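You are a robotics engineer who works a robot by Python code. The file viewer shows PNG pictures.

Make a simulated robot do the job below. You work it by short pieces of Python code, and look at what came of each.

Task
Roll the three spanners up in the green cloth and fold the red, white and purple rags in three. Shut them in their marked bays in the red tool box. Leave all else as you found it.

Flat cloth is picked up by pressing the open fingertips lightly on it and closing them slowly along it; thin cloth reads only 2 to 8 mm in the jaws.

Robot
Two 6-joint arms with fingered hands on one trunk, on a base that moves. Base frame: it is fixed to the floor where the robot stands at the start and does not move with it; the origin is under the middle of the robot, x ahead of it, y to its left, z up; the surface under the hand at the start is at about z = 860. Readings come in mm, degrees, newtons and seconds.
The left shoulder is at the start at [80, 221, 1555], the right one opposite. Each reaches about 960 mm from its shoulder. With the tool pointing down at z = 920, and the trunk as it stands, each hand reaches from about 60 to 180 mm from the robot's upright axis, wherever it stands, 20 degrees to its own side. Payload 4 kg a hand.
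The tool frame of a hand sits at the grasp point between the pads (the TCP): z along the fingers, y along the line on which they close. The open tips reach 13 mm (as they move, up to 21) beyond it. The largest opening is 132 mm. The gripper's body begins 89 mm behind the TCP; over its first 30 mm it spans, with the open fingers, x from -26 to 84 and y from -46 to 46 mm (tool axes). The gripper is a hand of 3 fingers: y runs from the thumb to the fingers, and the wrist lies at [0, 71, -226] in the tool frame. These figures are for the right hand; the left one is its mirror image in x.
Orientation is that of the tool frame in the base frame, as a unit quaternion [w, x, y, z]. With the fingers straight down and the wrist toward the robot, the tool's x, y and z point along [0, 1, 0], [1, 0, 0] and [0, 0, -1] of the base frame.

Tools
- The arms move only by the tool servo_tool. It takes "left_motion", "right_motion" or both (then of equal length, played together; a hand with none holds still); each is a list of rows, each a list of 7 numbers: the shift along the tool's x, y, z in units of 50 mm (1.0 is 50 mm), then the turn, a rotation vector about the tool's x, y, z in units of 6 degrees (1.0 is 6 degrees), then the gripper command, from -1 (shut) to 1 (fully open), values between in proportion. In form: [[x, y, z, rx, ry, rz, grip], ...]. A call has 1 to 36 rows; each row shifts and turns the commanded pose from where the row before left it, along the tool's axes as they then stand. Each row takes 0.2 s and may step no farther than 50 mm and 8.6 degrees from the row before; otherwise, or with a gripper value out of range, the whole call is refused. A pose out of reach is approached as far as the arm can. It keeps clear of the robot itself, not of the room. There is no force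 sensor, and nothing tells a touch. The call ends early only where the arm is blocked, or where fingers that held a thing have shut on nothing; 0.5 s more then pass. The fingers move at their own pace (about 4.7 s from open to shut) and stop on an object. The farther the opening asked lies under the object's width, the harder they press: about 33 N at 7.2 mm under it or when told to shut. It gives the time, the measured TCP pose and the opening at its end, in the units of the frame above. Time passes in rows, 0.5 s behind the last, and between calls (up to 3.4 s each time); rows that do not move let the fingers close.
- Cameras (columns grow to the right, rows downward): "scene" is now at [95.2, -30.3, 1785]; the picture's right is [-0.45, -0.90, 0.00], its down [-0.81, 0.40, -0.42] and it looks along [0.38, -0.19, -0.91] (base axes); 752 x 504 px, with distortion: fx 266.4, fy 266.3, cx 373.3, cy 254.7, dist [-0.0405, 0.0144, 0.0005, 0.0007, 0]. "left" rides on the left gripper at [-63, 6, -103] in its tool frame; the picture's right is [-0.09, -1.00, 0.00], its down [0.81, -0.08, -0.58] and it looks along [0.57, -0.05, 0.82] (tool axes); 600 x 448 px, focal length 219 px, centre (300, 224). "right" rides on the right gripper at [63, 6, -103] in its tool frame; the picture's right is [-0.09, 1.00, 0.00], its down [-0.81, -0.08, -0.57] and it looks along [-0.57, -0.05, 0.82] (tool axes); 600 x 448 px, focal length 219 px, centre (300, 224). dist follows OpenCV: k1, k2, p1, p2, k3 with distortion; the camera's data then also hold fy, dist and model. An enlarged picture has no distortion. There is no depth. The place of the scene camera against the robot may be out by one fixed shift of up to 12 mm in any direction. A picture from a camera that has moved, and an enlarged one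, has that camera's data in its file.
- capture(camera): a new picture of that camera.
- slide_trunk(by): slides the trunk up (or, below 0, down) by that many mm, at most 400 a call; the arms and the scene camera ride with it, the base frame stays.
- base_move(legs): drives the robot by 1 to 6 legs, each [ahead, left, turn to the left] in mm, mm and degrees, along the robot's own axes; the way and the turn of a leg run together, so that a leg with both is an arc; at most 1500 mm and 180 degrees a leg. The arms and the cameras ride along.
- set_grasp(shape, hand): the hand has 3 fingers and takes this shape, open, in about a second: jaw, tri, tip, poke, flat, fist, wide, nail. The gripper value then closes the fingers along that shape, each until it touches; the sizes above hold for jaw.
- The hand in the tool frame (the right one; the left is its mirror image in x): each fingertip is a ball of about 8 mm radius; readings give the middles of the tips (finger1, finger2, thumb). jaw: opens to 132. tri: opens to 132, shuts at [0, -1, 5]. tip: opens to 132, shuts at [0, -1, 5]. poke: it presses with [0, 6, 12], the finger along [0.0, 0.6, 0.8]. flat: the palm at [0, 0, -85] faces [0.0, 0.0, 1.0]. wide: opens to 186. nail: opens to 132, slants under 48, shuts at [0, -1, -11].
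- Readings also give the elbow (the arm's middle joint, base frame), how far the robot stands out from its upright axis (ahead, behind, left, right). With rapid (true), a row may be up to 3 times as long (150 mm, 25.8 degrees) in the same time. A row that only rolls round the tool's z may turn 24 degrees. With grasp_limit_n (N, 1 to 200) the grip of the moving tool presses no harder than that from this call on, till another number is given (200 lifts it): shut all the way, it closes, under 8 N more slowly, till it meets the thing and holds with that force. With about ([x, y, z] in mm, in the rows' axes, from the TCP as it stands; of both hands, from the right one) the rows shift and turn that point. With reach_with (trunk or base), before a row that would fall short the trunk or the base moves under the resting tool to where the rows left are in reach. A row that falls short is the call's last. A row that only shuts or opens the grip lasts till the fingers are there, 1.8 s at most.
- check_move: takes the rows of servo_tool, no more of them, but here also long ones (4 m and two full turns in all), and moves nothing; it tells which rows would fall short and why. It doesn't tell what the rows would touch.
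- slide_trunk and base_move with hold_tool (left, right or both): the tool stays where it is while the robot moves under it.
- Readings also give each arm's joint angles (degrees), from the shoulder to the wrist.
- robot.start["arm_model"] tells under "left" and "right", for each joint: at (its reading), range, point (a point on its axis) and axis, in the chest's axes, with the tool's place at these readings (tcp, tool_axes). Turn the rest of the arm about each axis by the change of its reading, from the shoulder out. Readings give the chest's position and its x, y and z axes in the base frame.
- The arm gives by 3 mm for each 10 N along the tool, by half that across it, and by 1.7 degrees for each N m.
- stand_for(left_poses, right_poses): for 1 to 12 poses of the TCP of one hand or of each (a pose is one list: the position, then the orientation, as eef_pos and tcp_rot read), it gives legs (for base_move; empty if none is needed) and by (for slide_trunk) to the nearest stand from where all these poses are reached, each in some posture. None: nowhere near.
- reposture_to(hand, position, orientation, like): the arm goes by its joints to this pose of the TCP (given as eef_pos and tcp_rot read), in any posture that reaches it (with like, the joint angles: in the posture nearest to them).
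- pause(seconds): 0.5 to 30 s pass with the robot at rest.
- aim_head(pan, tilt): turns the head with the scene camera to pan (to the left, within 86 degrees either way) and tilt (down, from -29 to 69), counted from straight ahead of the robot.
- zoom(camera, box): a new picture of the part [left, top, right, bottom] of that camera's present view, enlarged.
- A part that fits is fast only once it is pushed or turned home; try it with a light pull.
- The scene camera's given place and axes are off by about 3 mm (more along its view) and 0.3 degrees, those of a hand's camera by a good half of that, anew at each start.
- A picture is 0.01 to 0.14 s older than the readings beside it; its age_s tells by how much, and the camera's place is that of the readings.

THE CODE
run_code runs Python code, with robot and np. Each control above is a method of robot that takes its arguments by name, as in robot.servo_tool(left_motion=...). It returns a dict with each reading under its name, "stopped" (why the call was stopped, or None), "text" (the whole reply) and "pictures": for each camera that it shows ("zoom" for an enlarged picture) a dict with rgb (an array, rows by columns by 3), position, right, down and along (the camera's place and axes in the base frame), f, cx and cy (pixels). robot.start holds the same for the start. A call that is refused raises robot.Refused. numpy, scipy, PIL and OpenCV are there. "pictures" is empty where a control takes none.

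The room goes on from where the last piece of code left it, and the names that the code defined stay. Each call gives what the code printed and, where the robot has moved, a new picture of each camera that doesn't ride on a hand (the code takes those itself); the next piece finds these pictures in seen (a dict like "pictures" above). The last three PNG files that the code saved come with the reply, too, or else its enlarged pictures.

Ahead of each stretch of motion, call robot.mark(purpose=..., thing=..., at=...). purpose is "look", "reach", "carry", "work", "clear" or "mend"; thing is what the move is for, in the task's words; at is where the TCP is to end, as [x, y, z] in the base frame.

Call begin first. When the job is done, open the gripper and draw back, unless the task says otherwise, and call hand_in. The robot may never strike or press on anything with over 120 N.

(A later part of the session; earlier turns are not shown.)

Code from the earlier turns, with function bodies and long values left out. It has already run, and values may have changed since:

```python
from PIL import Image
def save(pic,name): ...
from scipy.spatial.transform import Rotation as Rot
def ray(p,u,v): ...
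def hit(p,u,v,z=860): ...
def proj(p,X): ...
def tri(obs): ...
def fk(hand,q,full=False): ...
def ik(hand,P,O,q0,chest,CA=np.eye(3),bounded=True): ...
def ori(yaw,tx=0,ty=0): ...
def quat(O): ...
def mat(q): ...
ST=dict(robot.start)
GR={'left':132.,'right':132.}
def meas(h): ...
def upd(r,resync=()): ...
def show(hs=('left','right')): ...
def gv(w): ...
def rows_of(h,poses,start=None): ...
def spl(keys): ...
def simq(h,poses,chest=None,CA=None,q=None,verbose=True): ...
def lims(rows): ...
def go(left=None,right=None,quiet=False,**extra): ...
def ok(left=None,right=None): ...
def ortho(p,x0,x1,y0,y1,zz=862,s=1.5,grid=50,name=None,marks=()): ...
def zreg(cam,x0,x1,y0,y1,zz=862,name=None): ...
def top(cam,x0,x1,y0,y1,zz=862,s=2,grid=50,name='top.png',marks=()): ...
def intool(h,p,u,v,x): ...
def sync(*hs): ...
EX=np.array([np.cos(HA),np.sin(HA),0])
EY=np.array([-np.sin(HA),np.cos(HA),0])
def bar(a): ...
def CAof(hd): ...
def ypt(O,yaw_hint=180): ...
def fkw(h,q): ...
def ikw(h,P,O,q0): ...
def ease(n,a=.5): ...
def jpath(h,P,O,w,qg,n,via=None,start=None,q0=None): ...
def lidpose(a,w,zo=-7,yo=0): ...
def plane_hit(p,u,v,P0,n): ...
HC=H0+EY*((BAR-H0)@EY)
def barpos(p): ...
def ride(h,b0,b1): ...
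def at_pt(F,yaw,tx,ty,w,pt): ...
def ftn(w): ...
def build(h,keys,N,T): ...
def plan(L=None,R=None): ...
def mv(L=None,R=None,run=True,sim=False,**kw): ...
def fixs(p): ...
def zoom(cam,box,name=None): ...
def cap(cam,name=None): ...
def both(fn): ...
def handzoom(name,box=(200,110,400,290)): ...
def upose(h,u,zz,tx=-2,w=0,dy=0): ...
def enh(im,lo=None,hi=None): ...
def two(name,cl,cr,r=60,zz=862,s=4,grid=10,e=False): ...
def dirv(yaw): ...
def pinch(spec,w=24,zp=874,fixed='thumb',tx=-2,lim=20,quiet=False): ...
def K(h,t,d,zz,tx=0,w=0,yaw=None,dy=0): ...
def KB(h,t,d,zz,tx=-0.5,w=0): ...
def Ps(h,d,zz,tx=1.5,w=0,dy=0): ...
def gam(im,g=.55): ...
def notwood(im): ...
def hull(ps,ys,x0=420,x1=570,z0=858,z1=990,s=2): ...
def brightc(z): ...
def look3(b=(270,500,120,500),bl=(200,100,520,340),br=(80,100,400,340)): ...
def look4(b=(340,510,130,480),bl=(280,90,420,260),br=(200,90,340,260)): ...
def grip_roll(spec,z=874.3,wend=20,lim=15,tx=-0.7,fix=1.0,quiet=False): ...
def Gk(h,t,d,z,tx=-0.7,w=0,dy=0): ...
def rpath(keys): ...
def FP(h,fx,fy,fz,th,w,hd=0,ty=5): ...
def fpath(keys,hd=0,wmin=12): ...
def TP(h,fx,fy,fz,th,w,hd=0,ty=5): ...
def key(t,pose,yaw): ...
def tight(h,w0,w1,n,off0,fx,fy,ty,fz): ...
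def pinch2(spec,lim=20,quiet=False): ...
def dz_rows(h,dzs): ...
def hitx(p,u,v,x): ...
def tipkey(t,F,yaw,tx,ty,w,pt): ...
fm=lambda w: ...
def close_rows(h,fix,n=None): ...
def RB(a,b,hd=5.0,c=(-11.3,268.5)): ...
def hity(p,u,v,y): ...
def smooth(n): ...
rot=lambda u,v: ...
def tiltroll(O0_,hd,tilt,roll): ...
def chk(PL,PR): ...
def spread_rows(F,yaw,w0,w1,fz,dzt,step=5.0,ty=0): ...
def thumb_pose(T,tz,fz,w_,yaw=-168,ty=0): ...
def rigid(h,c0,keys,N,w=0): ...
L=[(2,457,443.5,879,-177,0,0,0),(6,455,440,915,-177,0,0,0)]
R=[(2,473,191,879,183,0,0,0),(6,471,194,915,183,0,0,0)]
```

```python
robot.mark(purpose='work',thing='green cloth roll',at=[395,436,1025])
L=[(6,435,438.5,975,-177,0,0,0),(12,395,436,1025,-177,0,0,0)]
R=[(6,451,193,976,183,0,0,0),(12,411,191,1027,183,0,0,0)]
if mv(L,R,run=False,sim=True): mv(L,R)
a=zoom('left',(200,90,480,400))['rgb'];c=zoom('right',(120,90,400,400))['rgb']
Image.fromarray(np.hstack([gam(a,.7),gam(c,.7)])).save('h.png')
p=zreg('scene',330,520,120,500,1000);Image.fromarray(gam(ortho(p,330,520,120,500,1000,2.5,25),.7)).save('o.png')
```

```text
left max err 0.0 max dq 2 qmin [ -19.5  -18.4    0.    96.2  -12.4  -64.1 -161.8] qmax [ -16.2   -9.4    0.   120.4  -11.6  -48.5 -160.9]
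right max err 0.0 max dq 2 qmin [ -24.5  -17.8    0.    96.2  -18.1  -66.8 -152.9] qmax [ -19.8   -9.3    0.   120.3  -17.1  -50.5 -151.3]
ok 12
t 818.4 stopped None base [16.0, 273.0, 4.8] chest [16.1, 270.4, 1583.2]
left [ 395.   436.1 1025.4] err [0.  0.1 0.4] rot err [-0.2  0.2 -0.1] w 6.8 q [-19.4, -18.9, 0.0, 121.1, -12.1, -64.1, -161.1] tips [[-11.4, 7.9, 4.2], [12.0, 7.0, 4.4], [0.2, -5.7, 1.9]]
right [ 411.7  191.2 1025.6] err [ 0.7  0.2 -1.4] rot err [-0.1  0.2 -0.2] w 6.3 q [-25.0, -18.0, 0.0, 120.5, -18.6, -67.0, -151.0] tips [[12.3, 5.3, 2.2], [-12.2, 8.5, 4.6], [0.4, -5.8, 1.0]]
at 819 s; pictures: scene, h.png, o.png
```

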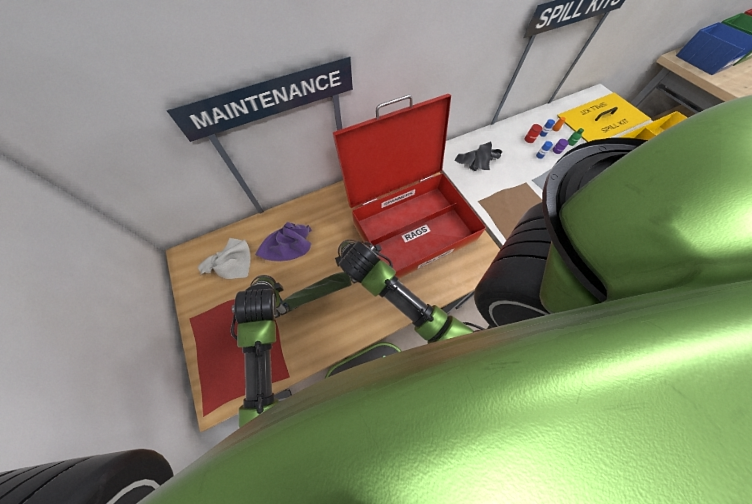

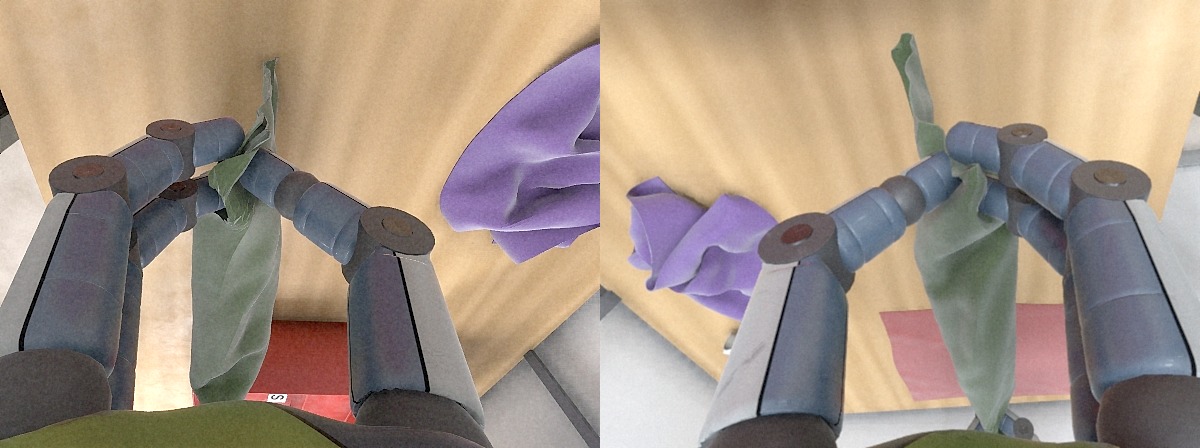

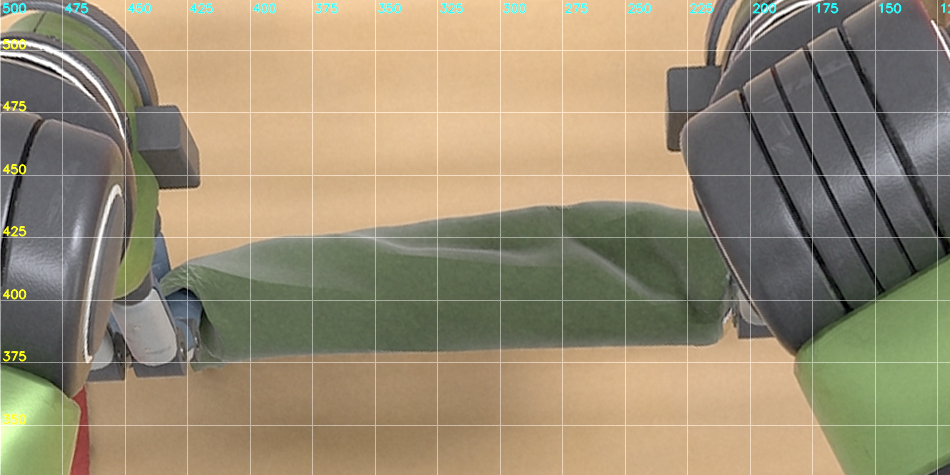

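```python
pl=zoom('left',(280,120,380,220));pr=zoom('right',(220,100,320,200))
Image.fromarray(np.hstack([gam(pl['rgb'],.7),gam(pr['rgb'],.7)])).save('h.png')
print(pl['rgb'].shape)
cl=cap('left');cr=cap('right')
Image.fromarray(np.hstack([gam(cl['rgb'],.7),gam(cr['rgb'],.7)])).save('h2.png')
# tail tips
uL=(200+272/600*280,90+60/448*310);uR=(120+(905-600)/600*280,90+35/448*310)
for y in (450,455,460,465): print('L',hity(cl,200+272*280/600,90+60*310/448,y))
print(a.shape,c.shape)
```

```text
(448, 600, 3)
L [420.9 450.  888. ]
L [417.3 455.  912.8]
L [413.8 460.  937.6]
L [410.3 465.  962.4]
(448, 600, 3) (448, 600, 3)
at 822 s; pictures: h.png, h2.png
```

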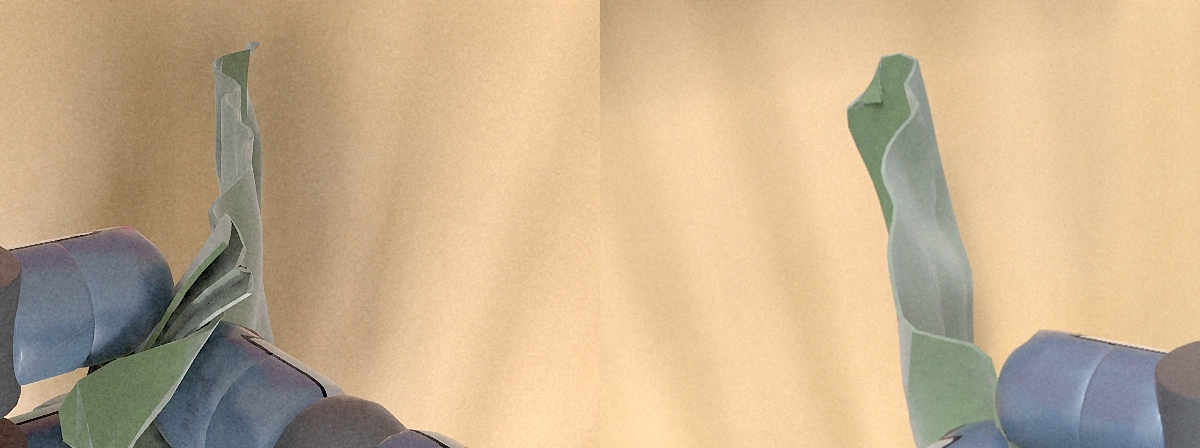

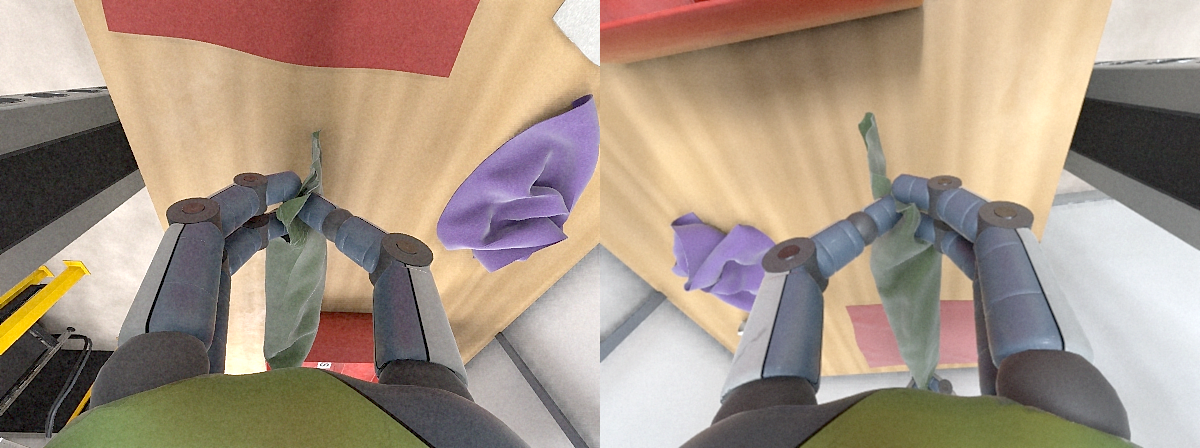

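```python
robot.mark(purpose='work',thing='green cloth roll',at=[520,446,880])
L=[(3,425,438,1010,-177,0,0,0),(7,478,442,960,-177,0,0,0),(11,512,445,903,-177,0,0,0),(14,520,446,880,-177,0,0,0)]
R=[(3,441,193,1011,183,0,0,0),(7,494,196.5,961,183,0,0,0),(11,528,198.5,904,183,0,0,0),(14,536,198.5,880,183,0,0,0)]
if mv(L,R,run=False,sim=True): mv(L,R)
look4(b=(370,600,130,500),bl=(160,90,400,300),br=(200,90,440,300))
```

```text
left max err 0.0 max dq 4 qmin [ -18.9  -17.     0.    76.1  -12.   -63.7 -163.8] qmax [ -13.3    2.4    0.   118.8  -10.3  -39.7 -161.5]
right max err 0.0 max dq 4 qmin [ -23.6  -16.5    0.    76.2  -17.6  -66.3 -155.1] qmax [ -16.2    2.3    0.   118.7  -15.6  -41.4 -152.5]
ok 14
t 826.1 stopped None base [16.0, 273.0, 4.8] chest [17.3, 270.5, 1583.3]
left [519.4 445.  880.6] err [-0.6 -1.   0.6] rot err [-0.2  0.2 -0.2] w 6.7 q [-13.4, 1.5, 0.0, 77.5, -11.0, -40.2, -162.8] tips [[-11.4, 7.9, 4.2], [12.0, 7.0, 4.4], [0.2, -5.7, 1.9]]
right [536.3 197.5 879.2] err [ 0.3 -1.  -0.8] rot err [-0.1  0.2 -0.2] w 6.3 q [-16.3, 1.6, 0.0, 77.2, -17.9, -41.8, -152.0] tips [[12.3, 5.3, 2.2], [-12.2, 8.5, 4.6], [0.4, -5.8, 1.0]]
at 827 s; pictures: scene, h.png, o2.png
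```

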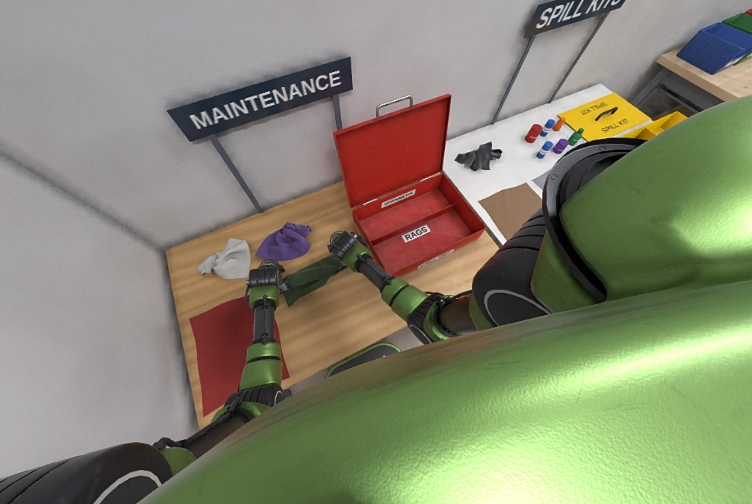

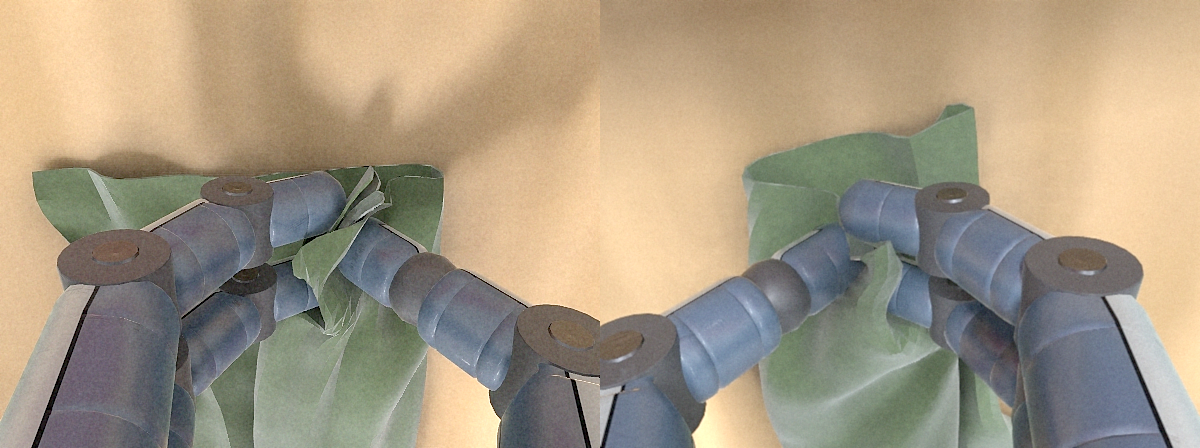

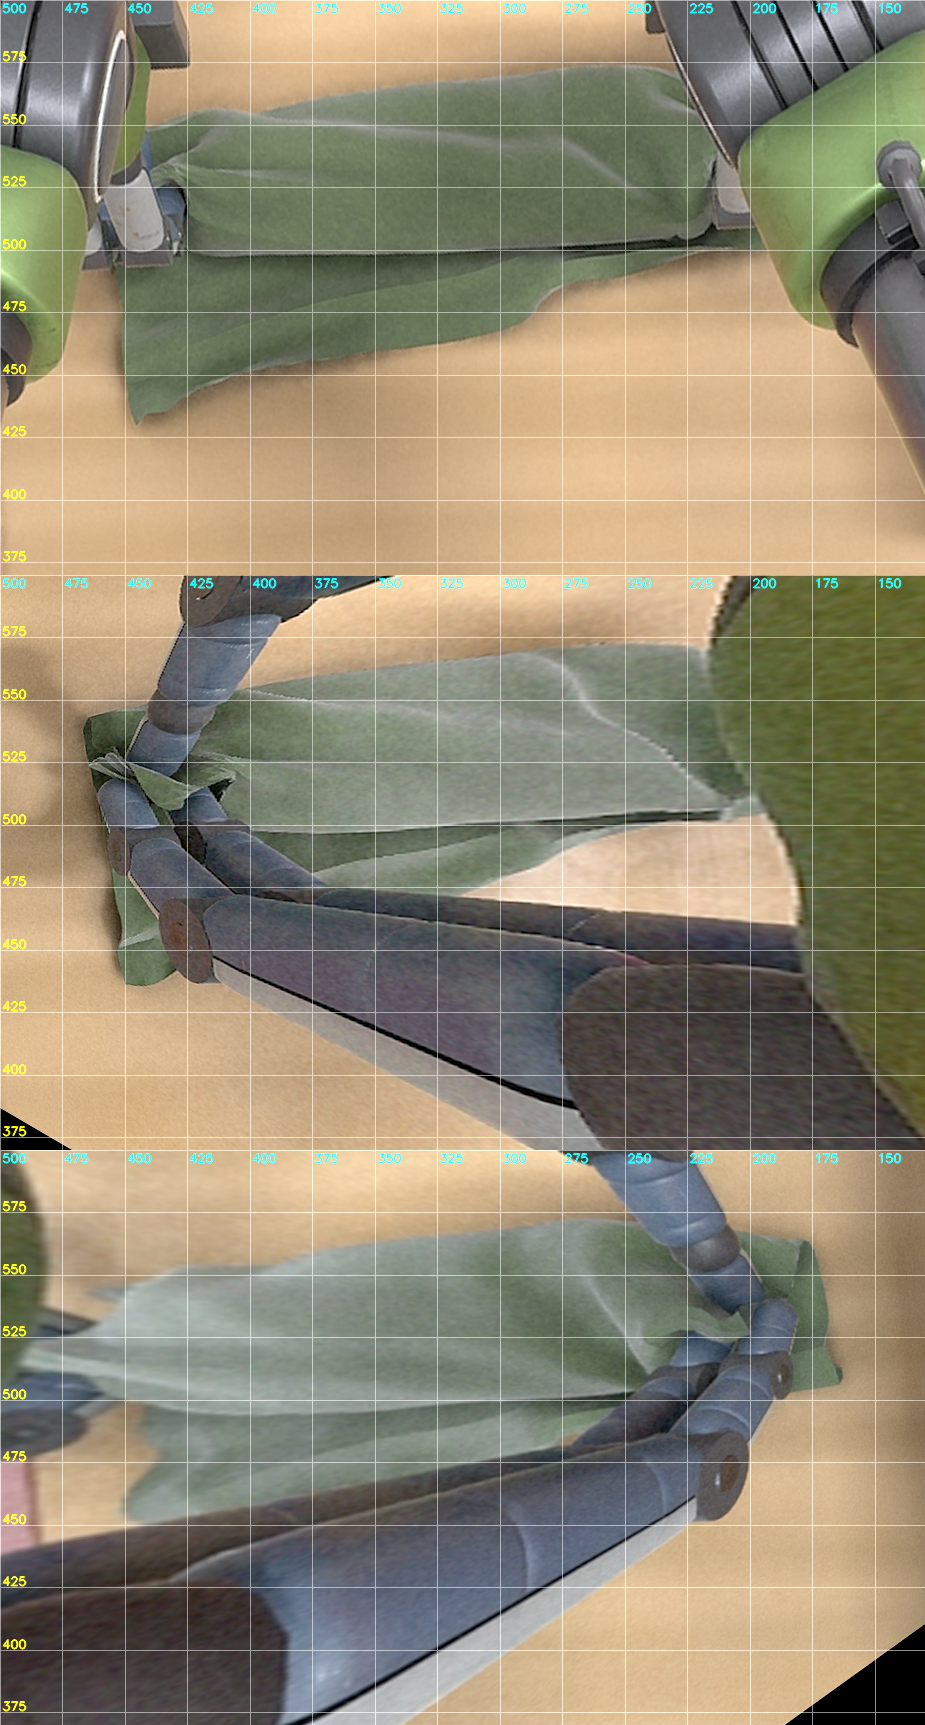

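```python
robot.mark(purpose='reach',thing='loose end of the green cloth',at=[446,424,900])
L=[(2,520,446,878,-177,0,0,10),(6,519,446,879,-177,0,0,32),(9,512,446,905,-177,0,0,32),(14,448,426,903,-172,-2,0,27)]
if mv(L,None,run=False,sim=True): mv(L,None)
a=zoom('left',(180,90,440,300))['rgb']
Image.fromarray(gam(a,.7)).save('h.png')
b=(390,590,300,500)
ps={c:zreg(c,*b,864) for c in('scene','left')}
Image.fromarray(np.hstack([gam(ortho(ps[c],*b,863,3,10),.7) for c in ps])).save('o2.png')
```

```text
left max err 0.0 max dq 4 qmin [ -19.4   -7.7    0.    75.8  -18.1  -49.2 -163.5] qmax [ -13.3    2.3    0.    91.2  -10.6  -39.4 -150. ]
ok 14
t 830.7 stopped None base [16.0, 273.0, 4.8] chest [16.6, 270.5, 1583.2]
left [447.6 425.7 903.6] err [-0.4 -0.3  0.6] rot err [-0.1  0.  -0.3] w 27.3 q [-19.4, -8.3, 0.0, 92.2, -17.7, -49.3, -150.4] tips [[-12.4, 21.1, 4.7], [11.2, 22.0, 5.9], [0.1, -22.0, 4.0]]
at 831 s; pictures: scene, h.png, o2.png
```

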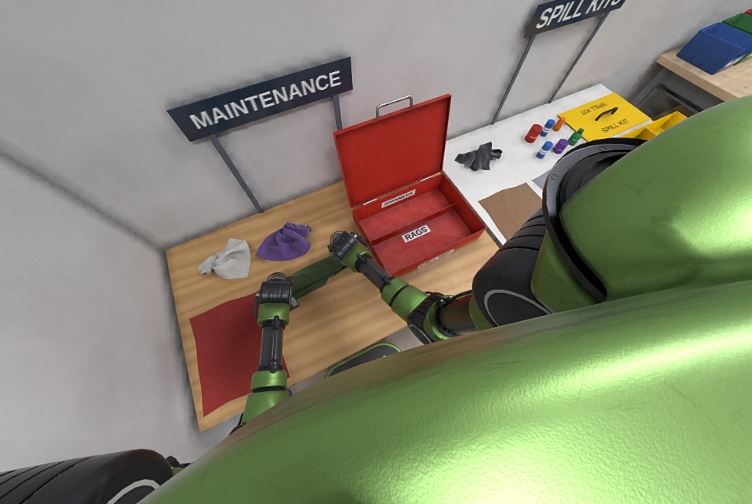

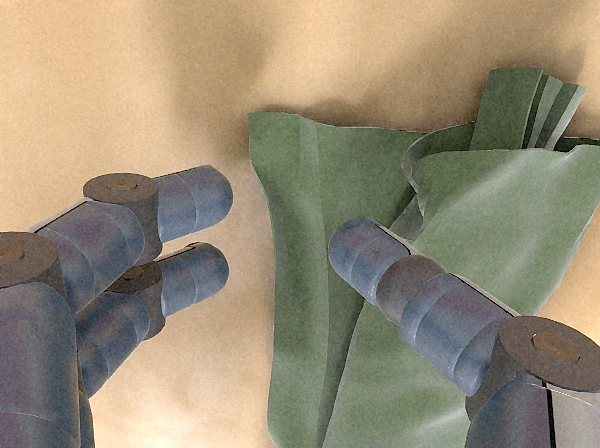

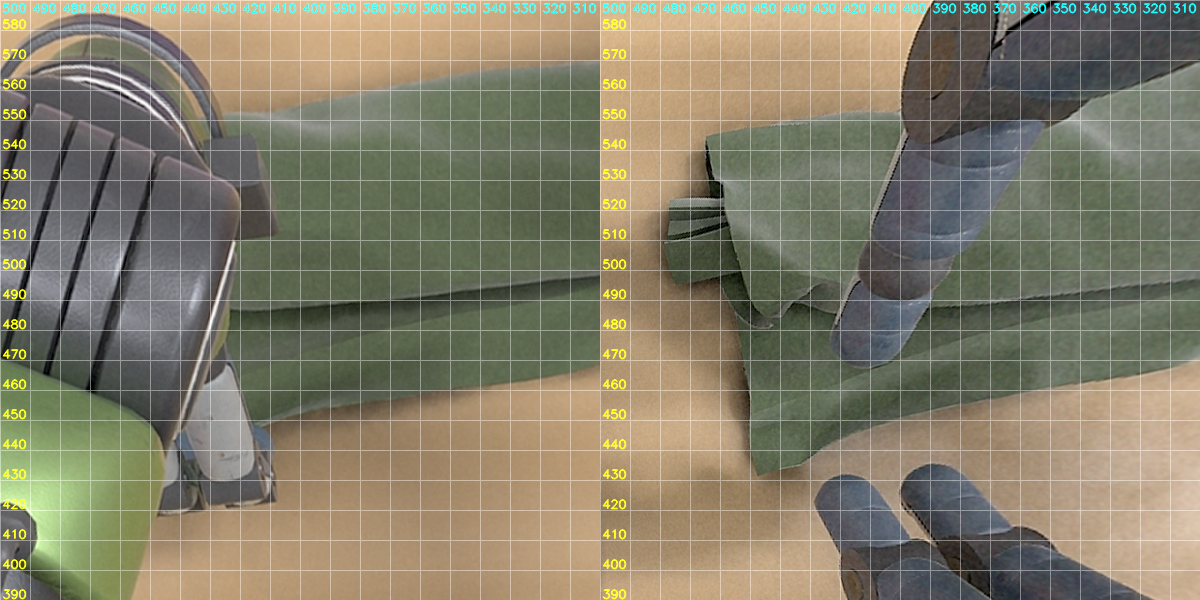

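```python
r=pinch2({'left':dict(x=447,y=428,yaw=-167,tx=-2,ty=0,w=25,z=872.2,fix=0.6)},lim=20)
a=zoom('left',(220,90,440,260))['rgb']
Image.fromarray(gam(a,.7)).save('h.png')
```

```text
t 834.4 stopped None base [16.0, 273.0, 4.8] chest [16.9, 270.4, 1583.3]
left [453.1 429.  872.9] err [-0.6 -0.6  0.7] rot err [-0.2  0.2 -0.2] w 5.1 q [-19.4, -6.0, 0.0, 84.6, -22.7, -46.2, -141.6] tips [[-11.3, 4.6, 1.9], [12.1, 3.3, 1.5], [0.4, -3.0, -0.8]]
at 834 s; pictures: scene, h.png
```

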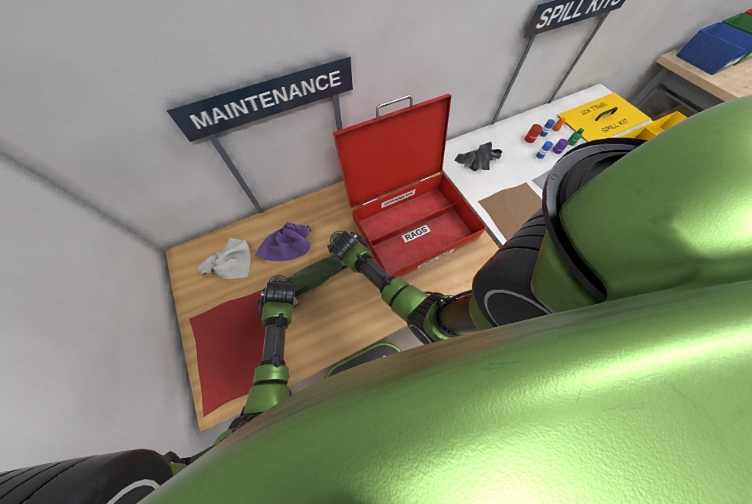

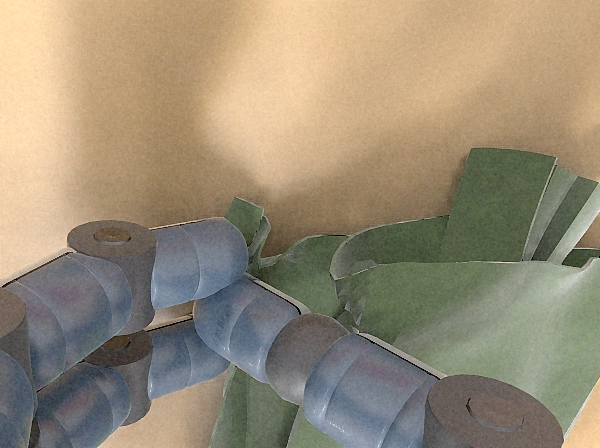

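```python
robot.mark(purpose='work',thing='loose end of the green cloth',at=[516,436,895])
L=[(3,464,431,892,-168,-2,0,0),(6,490,434,903,-172,-4,0,0),(9,516,436,896,-176,-6,0,0)]
if mv(L,None,run=False,sim=True): mv(L,None)
a=zoom('left',(200,100,420,300))['rgb']
Image.fromarray(gam(a,.7)).save('h.png')
b=(420,620,150,500)
ps={c:zreg(c,*b,870) for c in('scene','right')}
Image.fromarray(np.vstack([gam(ortho(ps[c],*b,870,2.5,25),.7) for c in ps])).save('o2.png')
```

```text
left max err 0.0 max dq 4 qmin [ -19.2   -5.4    0.    77.2  -22.5  -50.1 -162.5] qmax [ -14.3    4.7    0.    86.4   -9.8  -47.1 -142.3]
ok 9
STOPPED t: 836.5
left_eef_pos: [492.6, 433.6, 902.6]
left_tcp_rot: [0.029, 0.75, -0.66, -0.022]
left_grip_width: 0.0
left_shape: jaw
left_fingertips: [[-11.4, 0.3, 5.3], [12.3, 0.7, 5.0], [-0.3, -1.8, 2.8]]
left_joint angles: [-15.9, -0.8, 0.0, 84.7, -13.6, -50.1, -156.1]
left_elbow: [107.0, 491.0, 1208.0]
right_eef_pos: [536.2, 198.0, 879.1]
right_tcp_rot: [0.002, 0.724, -0.69, -0.001]
right_grip_width: 6.3
right_shape: jaw
right_fingertips: [[12.3, 5.3, 2.2], [-12.2, 8.5, 4.6], [0.4, -5.8, 1.0]]
right_joint angles: [-16.4, 1.7, 0.0, 77.1, -18.0, -41.8, -151.9]
right_elbow: [159.0, 75.0, 1210.0]
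left joints allow a turn about the tool's z of: [10.0, -140.0]
trunk travel left (down, up): [-836.0, 4.0]
robot x, y, heading: [16.0, 273.0, 4.8]
stands out: [570.0, 290.0, 310.0, 310.0]
chest position: [17.2, 270.6, 1583.2]
chest axes: [[0.9962, 0.0869, -0.0018], [-0.0869, 0.9962, 0.0], [0.0018, 0.0002, 1.0]]
head pan, tilt: [-26.5, 64.9]
stopped in row 7 (left hand): the held thing left the tool; the commanded pose is now the measured one
t 836.5 stopped stopped in row 7 (left hand): the held thing left the tool; the commanded pose is now the measured one base [16.0, 273.0, 4.8] chest [17.2, 270.6, 1583.2]
left [492.6 433.6 902.6] err [-23.4  -2.4   6.6] rot err [-0.1 -1.9  3.3] w 0.0 q [-15.9, -0.8, 0.0, 84.7, -13.6, -50.1, -156.1] tips [[-11.4, 0.3, 5.3], [12.3, 0.7, 5.0], [-0.3, -1.8, 2.8]]
at 837 s; pictures: scene, h.png, o2.png
```

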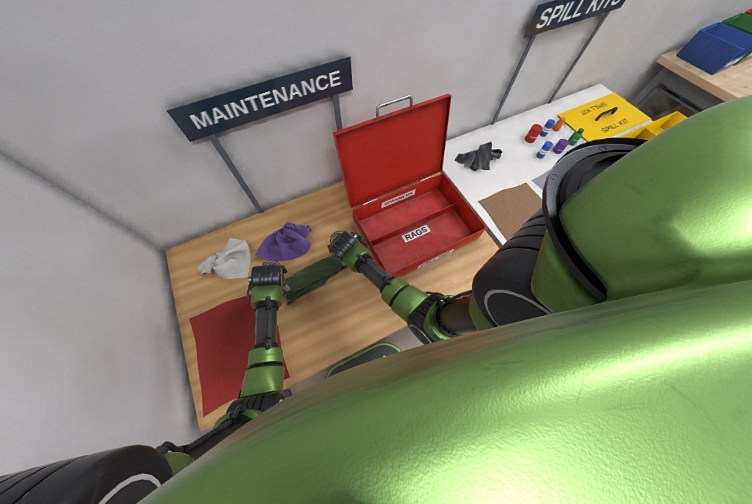

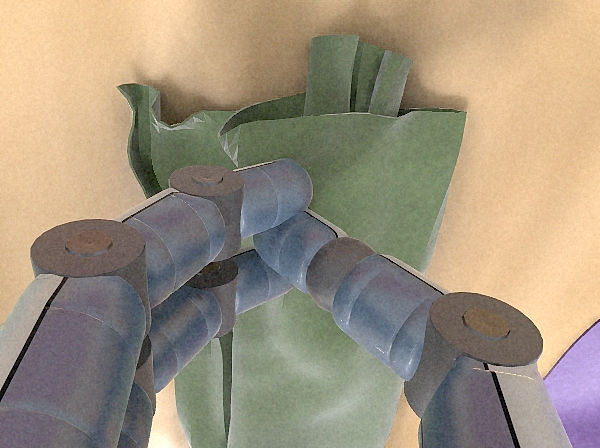

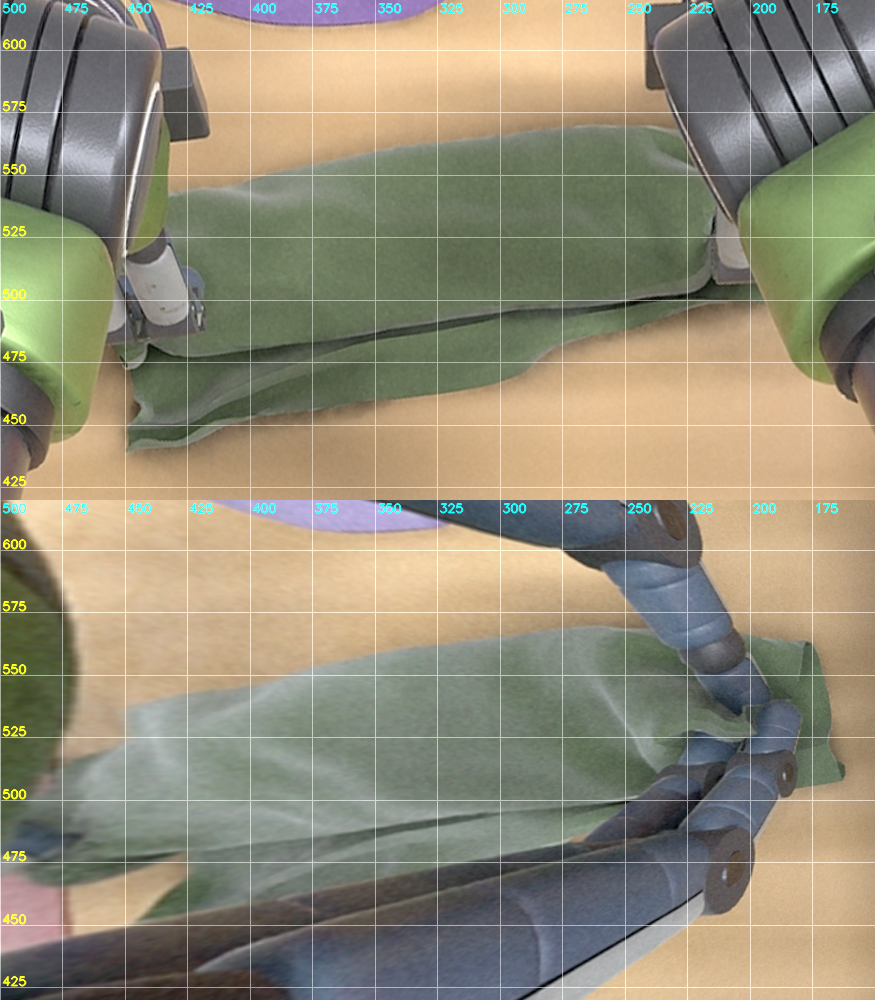

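```python
sync('left');GR['left']=0
robot.mark(purpose='reach',thing='ends of the green cloth roll',at=[490,448,900])
L=[(6,492,438,905,-175,-1,0,30),(20,490,448,900,-175,0,0,102)]
R=[(6,536,198.5,880,183,0,0,0),(10,535,198,880,183,0,0,22),(14,534,197,897,183,0,0,42),(20,533,195,899,183,0,0,68)]
if mv(L,R,run=False,sim=True): mv(L,R)
two('o.png',(495,440),(535,200),r=75,zz=866,s=4,grid=10)
a=zoom('left',(180,90,440,290))['rgb'];c=zoom('right',(160,90,420,290))['rgb']
Image.fromarray(np.hstack([gam(a,.7),gam(c,.7)])).save('h.png')
```

```text
left max err 0.0 max dq 1 qmin [ -15.8   -3.2    0.    84.2  -13.5  -49.2 -159.7] qmax [ -14.1   -0.6    0.    86.2  -13.   -44.3 -156.7]
right max err 0.0 max dq 1 qmin [ -16.2    0.6    0.    76.4  -17.6  -44.7 -154.4] qmax [ -15.8    2.1    0.    81.4  -16.2  -41.4 -152.5]
ok 20
t 841.7 stopped None base [16.0, 273.0, 4.8] chest [17.2, 270.6, 1583.2]
left [490.3 447.4 900.1] err [ 0.3 -0.6  0.1] rot err [-0.   0.3  0.2] w 102.8 q [-14.3, -3.7, 0.0, 86.6, -13.2, -44.8, -159.3] tips [[-11.9, 59.0, 6.7], [11.9, 58.9, 6.5], [-0.6, -59.5, 4.2]]
right [533.3 194.5 898.1] err [ 0.3 -0.5 -0.9] rot err [-0.1  0.2 -0.2] w 67.3 q [-16.1, 0.2, 0.0, 82.1, -16.6, -45.0, -153.9] tips [[12.8, 42.4, 5.5], [-11.9, 42.5, 4.7], [0.6, -42.6, 3.5]]
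at 842 s; pictures: scene, o.png, h.png
```

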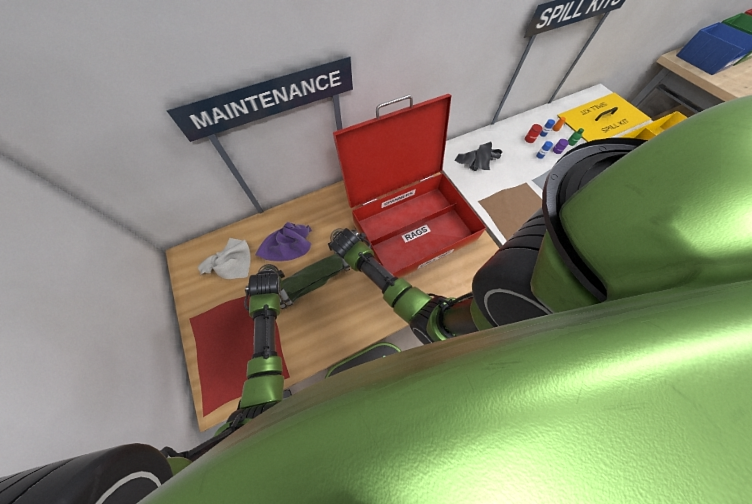

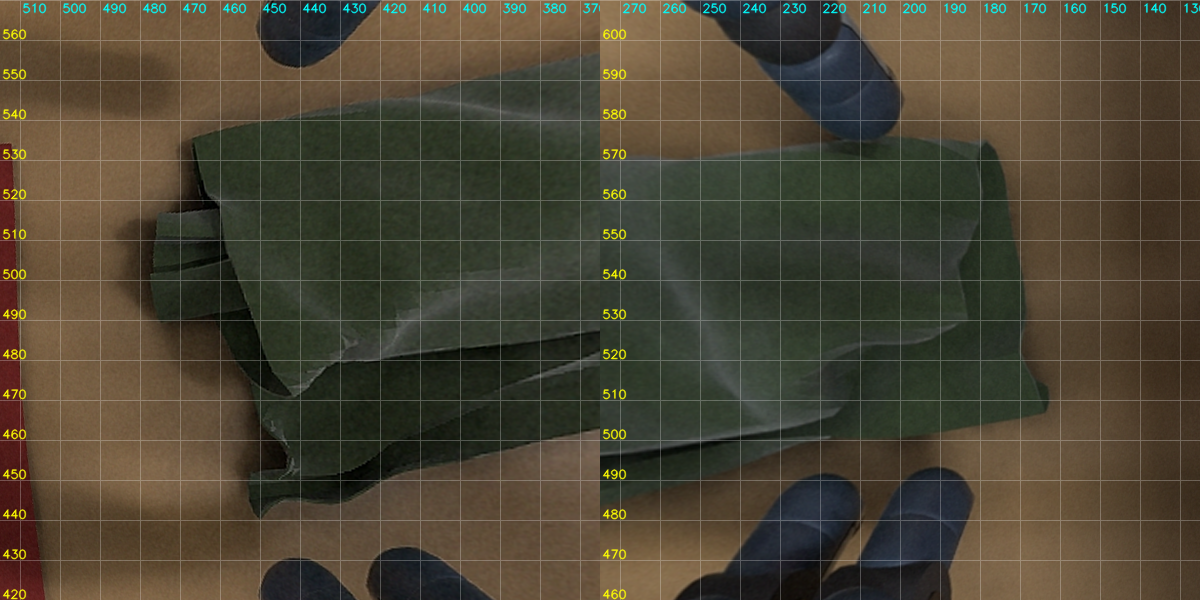

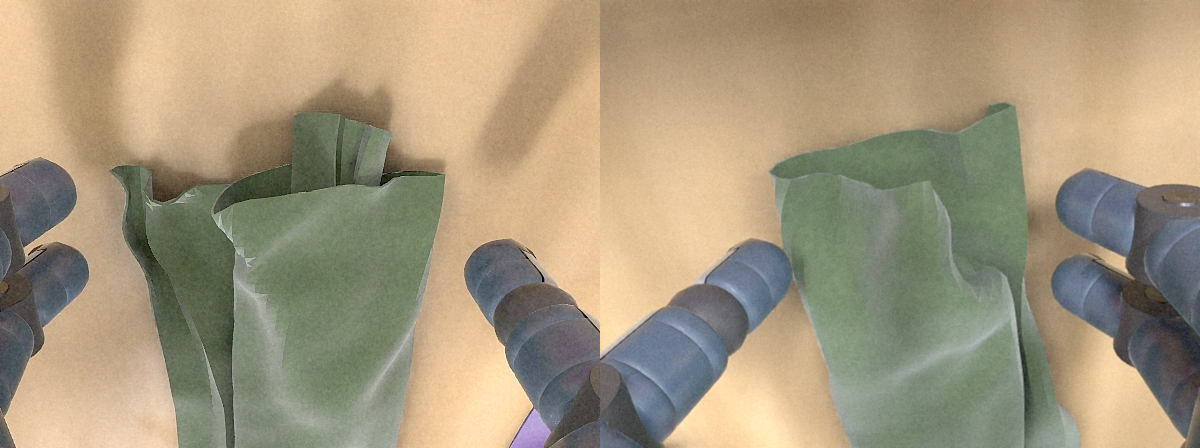

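```python
r=pinch2({'left':dict(x=490,y=446,yaw=-174,tx=0,ty=0,w=101,z=873.6,fix=0.3),'right':dict(x=537,y=198,yaw=184,tx=0,ty=0,w=77,z=872.8,fix=-0.05)},lim=20)
a=zoom('left',(220,100,400,290))['rgb'];c=zoom('right',(200,100,380,290))['rgb']
Image.fromarray(np.hstack([gam(a,.7),gam(c,.7)])).save('h.png')
b=(420,620,150,500)
p=zreg('scene',*b,870);Image.fromarray(gam(ortho(p,*b,870,2.5,25),.7)).save('o2.png')
```

```text
t 853.6 stopped None base [16.0, 273.0, 4.8] chest [16.6, 270.4, 1583.3]
left [504.  446.8 875.2] err [ 0.1 -0.7  1.6] rot err [-0.2  0.1  0. ] w 8.4 q [-14.1, -0.5, 0.0, 78.8, -14.9, -40.2, -156.7] tips [[-12.4, 7.7, 3.4], [11.9, 9.9, 4.1], [0.9, -6.2, 0.9]]
right [535.4 197.5 872.6] err [ 0.2 -0.4 -0.2] rot err [-0.   0.2 -0.2] w 9.0 q [-16.2, 1.9, 0.0, 75.7, -17.3, -40.3, -153.2] tips [[11.9, 7.9, 2.9], [-12.2, 7.7, 3.3], [0.4, -5.3, 0.0]]
at 854 s; pictures: scene, h.png, o2.png
```

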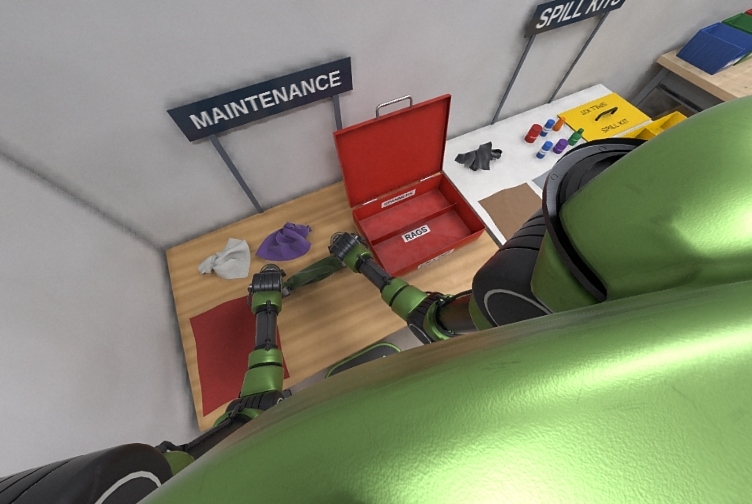

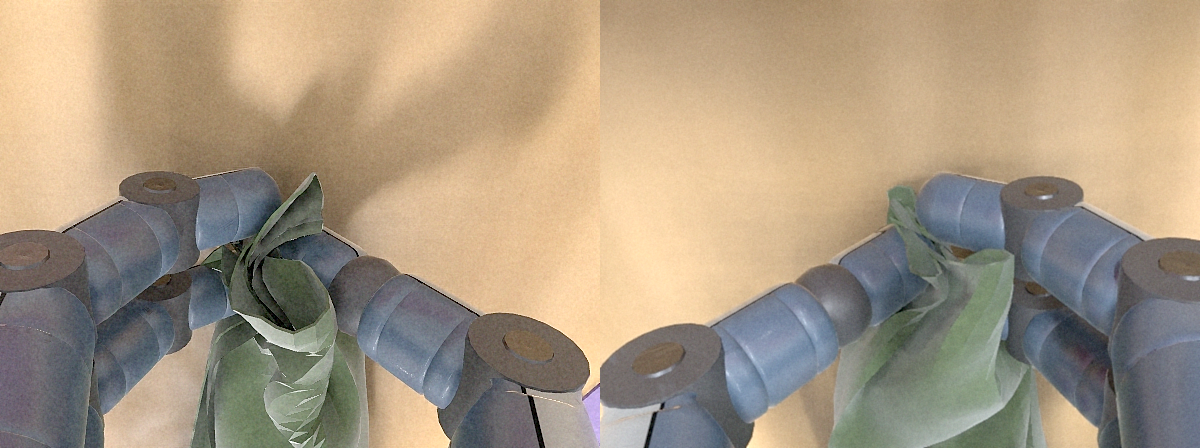

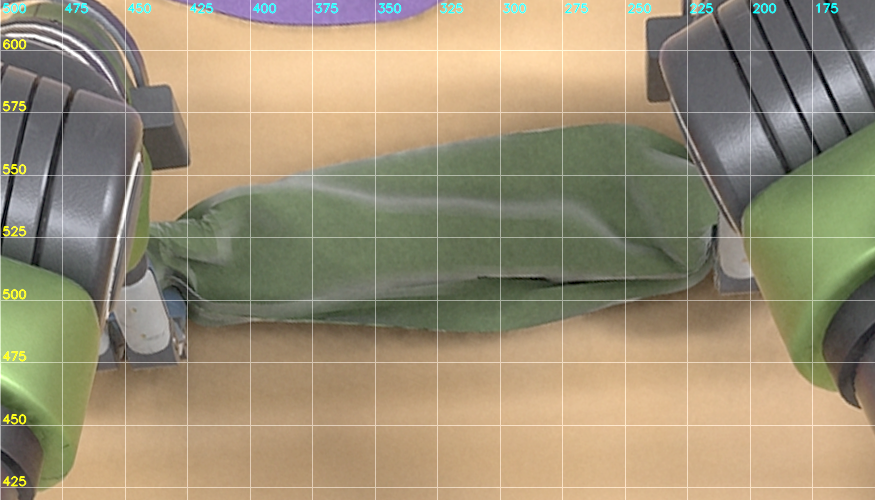

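```python
print(EX,EY,HC)
def chest_at(b,z=1583.2):
    R=Rot.from_euler('z',b[2],degrees=True).as_matrix()
    return np.array([b[0],b[1],z])+R@[0.5,-2.5,0],R.T
def boxpt(u,v,z): 
    p=HC+EX*u+EY*v;return np.array([p[0],p[1],z])
for b in[(25,-70,5),(20,-100,5)]:
  ch,CA=chest_at(b)
  for v0 in(0,20):
    print(b,v0)
    for h,s,yw in(('left',1,-175),('right',-1,185)):
        simq(h,[(boxpt(-65,v0+s*122,z),ori(yw),0) for z in(1040,880)],chest=ch,CA=CA)
```

```text
[1.  0.1 0. ] [-0.1  1.   0. ] [706.1 -99.9 955.5]
(25, -70, 5) 0
1 [ 630.3   15.7 1040. ] [ -21.9   18.7    0.    81.5  -15.5  -63.4 -155.8] e0 dq23
2 [630.3  15.7 880. ] [ -21.9   24.8    0.    44.7  -25.1  -34.4 -141.7] e0 dq37
1 [ 652.4 -227.3 1040. ] [  -2.9   13.1    0.    89.3   -5.4  -62.5 -173. ] e14 dq22
2 [ 652.4 -227.3  880. ] [  -2.3   17.1    0.    56.5   -5.7  -33.9 -173. ] e6 dq33
(25, -70, 5) 20
1 [ 628.5   35.6 1040. ] [ -19.7   17.6    0.    83.2  -14.   -63.3 -158.2] e0 dq23
2 [628.5  35.6 880. ] [ -19.8   23.1    0.    47.5  -22.5  -34.6 -145.8] e0 dq36
1 [ 650.6 -207.4 1040. ] [  -4.6   13.3    0.    89.1   -5.   -62.7 -173. ] e7 dq22
2 [ 650.6 -207.4  880. ] [  -3.9   17.2    0.    56.4   -4.7  -34.  -173. ] e0 dq33
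(20, -100, 5) 0
1 [ 630.3   15.7 1040. ] [ -18.4   18.2    0.    82.2  -13.2  -62.7 -159.5] e0 dq23
2 [630.3  15.7 880. ] [ -18.4   24.1    0.    45.9  -21.5  -33.5 -147.4] e0 dq36
1 [ 652.4 -227.3 1040. ] [  -5.4   14.6    0.    87.3   -4.8  -62.3 -173. ] e4 dq22
2 [ 652.4 -227.3  880. ] [  -4.9   19.     0.    53.8   -5.8  -33.2 -171.4] e0 dq33
(20, -100, 5) 20
1 [ 628.5   35.6 1040. ] [ -16.2   17.3    0.    83.6  -11.6  -62.7 -162. ] e0 dq22
2 [628.5  35.6 880. ] [ -16.2   22.6    0.    48.2  -18.9  -33.6 -151.5] e0 dq35
1 [ 650.6 -207.4 1040. ] [  -7.3   14.9    0.    86.9   -5.3  -62.3 -171.9] e0 dq22
2 [ 650.6 -207.4  880. ] [  -7.4   19.4    0.    53.2   -8.6  -33.3 -167.2] e0 dq34
at 854 s; pictures: none, as the robot has not moved
```

```python
print(ori(185,0,8)[:,2],ori(-175,0,-8)[:,2])
robot.mark(purpose='carry',thing='green cloth roll with the spanners',at=[630,20,885])
L=[(2,504,447,881,-174,0,0,0),(6,508,443,930,-174,0,-1,0),(13,520,428,1045,-175,0,-4,0)]
R=[(2,535,198.5,879,184,0,0,0),(6,536,197,930,184,0,1,0),(13,541,184,1046,183,0,4,0)]
if mv(L,R,run=False,sim=True): mv(L,R)
a=zoom('left',(200,100,440,380))['rgb'];c=zoom('right',(160,100,400,380))['rgb']
Image.fromarray(np.hstack([gam(a,.7),gam(c,.7)])).save('h.png')
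b=(430,630,130,480)
p=zreg('scene',*b,1030);Image.fromarray(gam(ortho(p,*b,1030,2.5,25),.7)).save('o2.png')
```

```text
[ 0.  -0.1 -1. ] [-0.   0.1 -1. ]
left max err 0.0 max dq 3 qmin [ -18.6   -1.     0.    78.   -15.8  -69.3 -162.2] qmax [ -14.     1.9    0.   104.3  -14.5  -40.2 -156.8]
right max err 0.0 max dq 3 qmin [ -16.4    0.     0.    75.2  -16.9  -69.4 -162.8] qmax [ -16.     2.3    0.   105.3  -15.1  -40.2 -153.7]
ok 13
t 857.5 stopped None base [16.0, 273.0, 4.8] chest [17.8, 270.3, 1583.2]
left [ 519.7  427.3 1045.5] err [-0.3 -0.7  0.5] rot err [ 0.3 -0.1 -0.1] w 7.4 q [-19.0, 1.2, 0.0, 105.6, -16.3, -69.6, -162.1] tips [[-12.7, 8.1, 3.4], [12.4, 9.1, 4.1], [0.9, -6.2, 0.9]]
right [ 541.2  183.6 1044.9] err [ 0.2 -0.4 -1.1] rot err [ 0.1  0.3 -0.2] w 8.2 q [-16.3, 0.7, 0.0, 106.1, -15.5, -69.9, -162.6] tips [[12.2, 7.1, 3.0], [-12.2, 7.7, 3.3], [0.4, -5.3, 0.0]]
at 858 s; pictures: scene, h.png, o2.png
```

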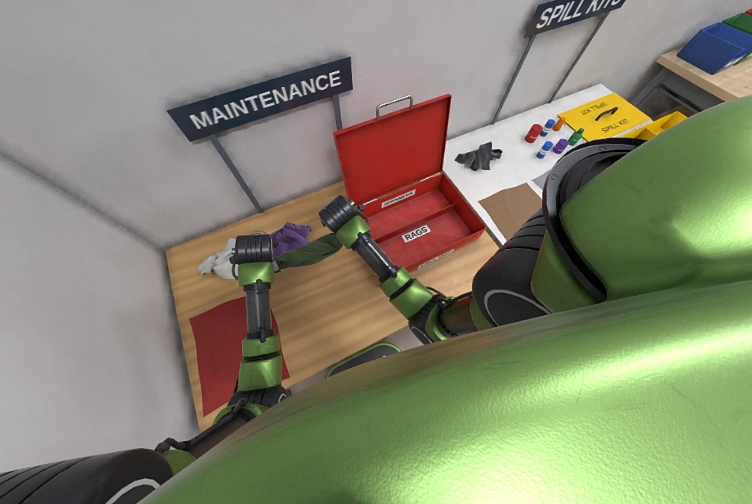

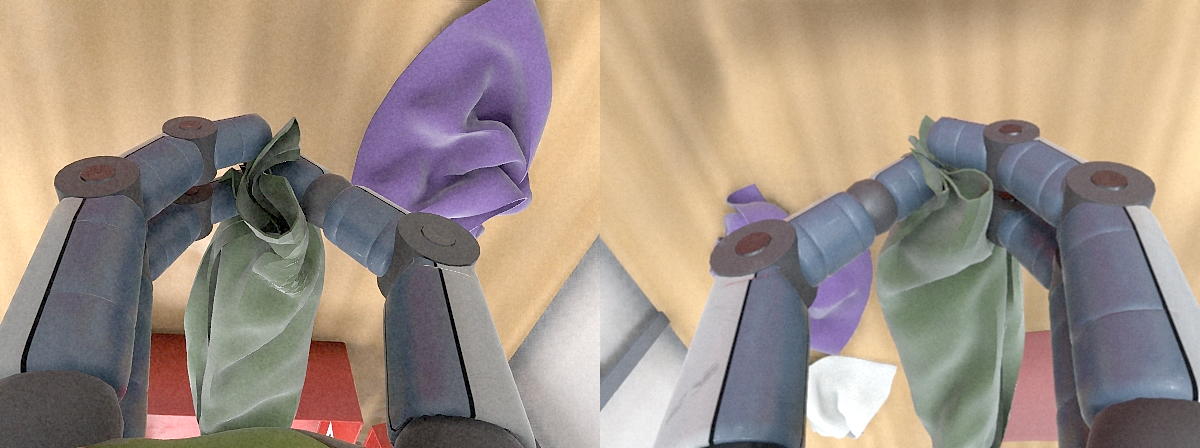

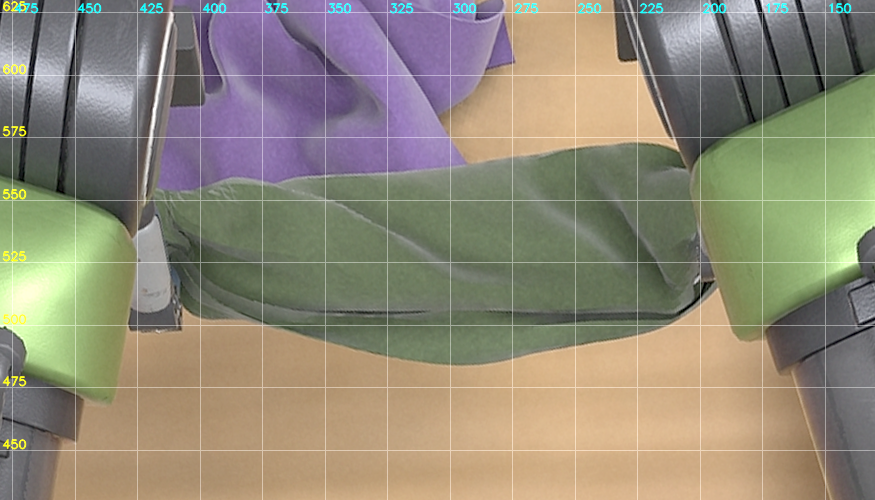

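```python
b0=list(ST['robot x, y, heading'])
r=robot.base_move(legs=[[-30,-362,0]]);upd(r);b1=ST['robot x, y, heading']
ride('left',b0,b1);ride('right',b0,b1);show()
cl=cap('left');cr=cap('right')
Image.fromarray(np.hstack([gam(cl['rgb'],.7),gam(cr['rgb'],.7)])).save('h.png')
```

```text
t 873.0 stopped None base [15.1, -91.2, 5.3] chest [19.8, -90.0, 1583.2]
left [ 521.8   67.1 1045.2] err [ 4.1 -1.1  0.2] rot err [ 0.1 -0.1 -0.5] w 7.4 q [-18.9, 1.2, 0.0, 105.5, -16.2, -69.6, -162.1] tips [[-12.7, 8.1, 3.4], [12.4, 9.1, 4.1], [0.9, -6.2, 0.9]]
right [ 543.7 -176.5 1045. ] err [ 2.8 -0.9 -1. ] rot err [-0.1  0.3 -0.5] w 8.2 q [-16.3, 0.8, 0.0, 106.0, -15.5, -69.9, -162.6] tips [[12.2, 7.1, 3.0], [-11.8, 8.3, 3.5], [0.4, -5.3, 0.0]]
at 873 s; pictures: scene, h.png
```

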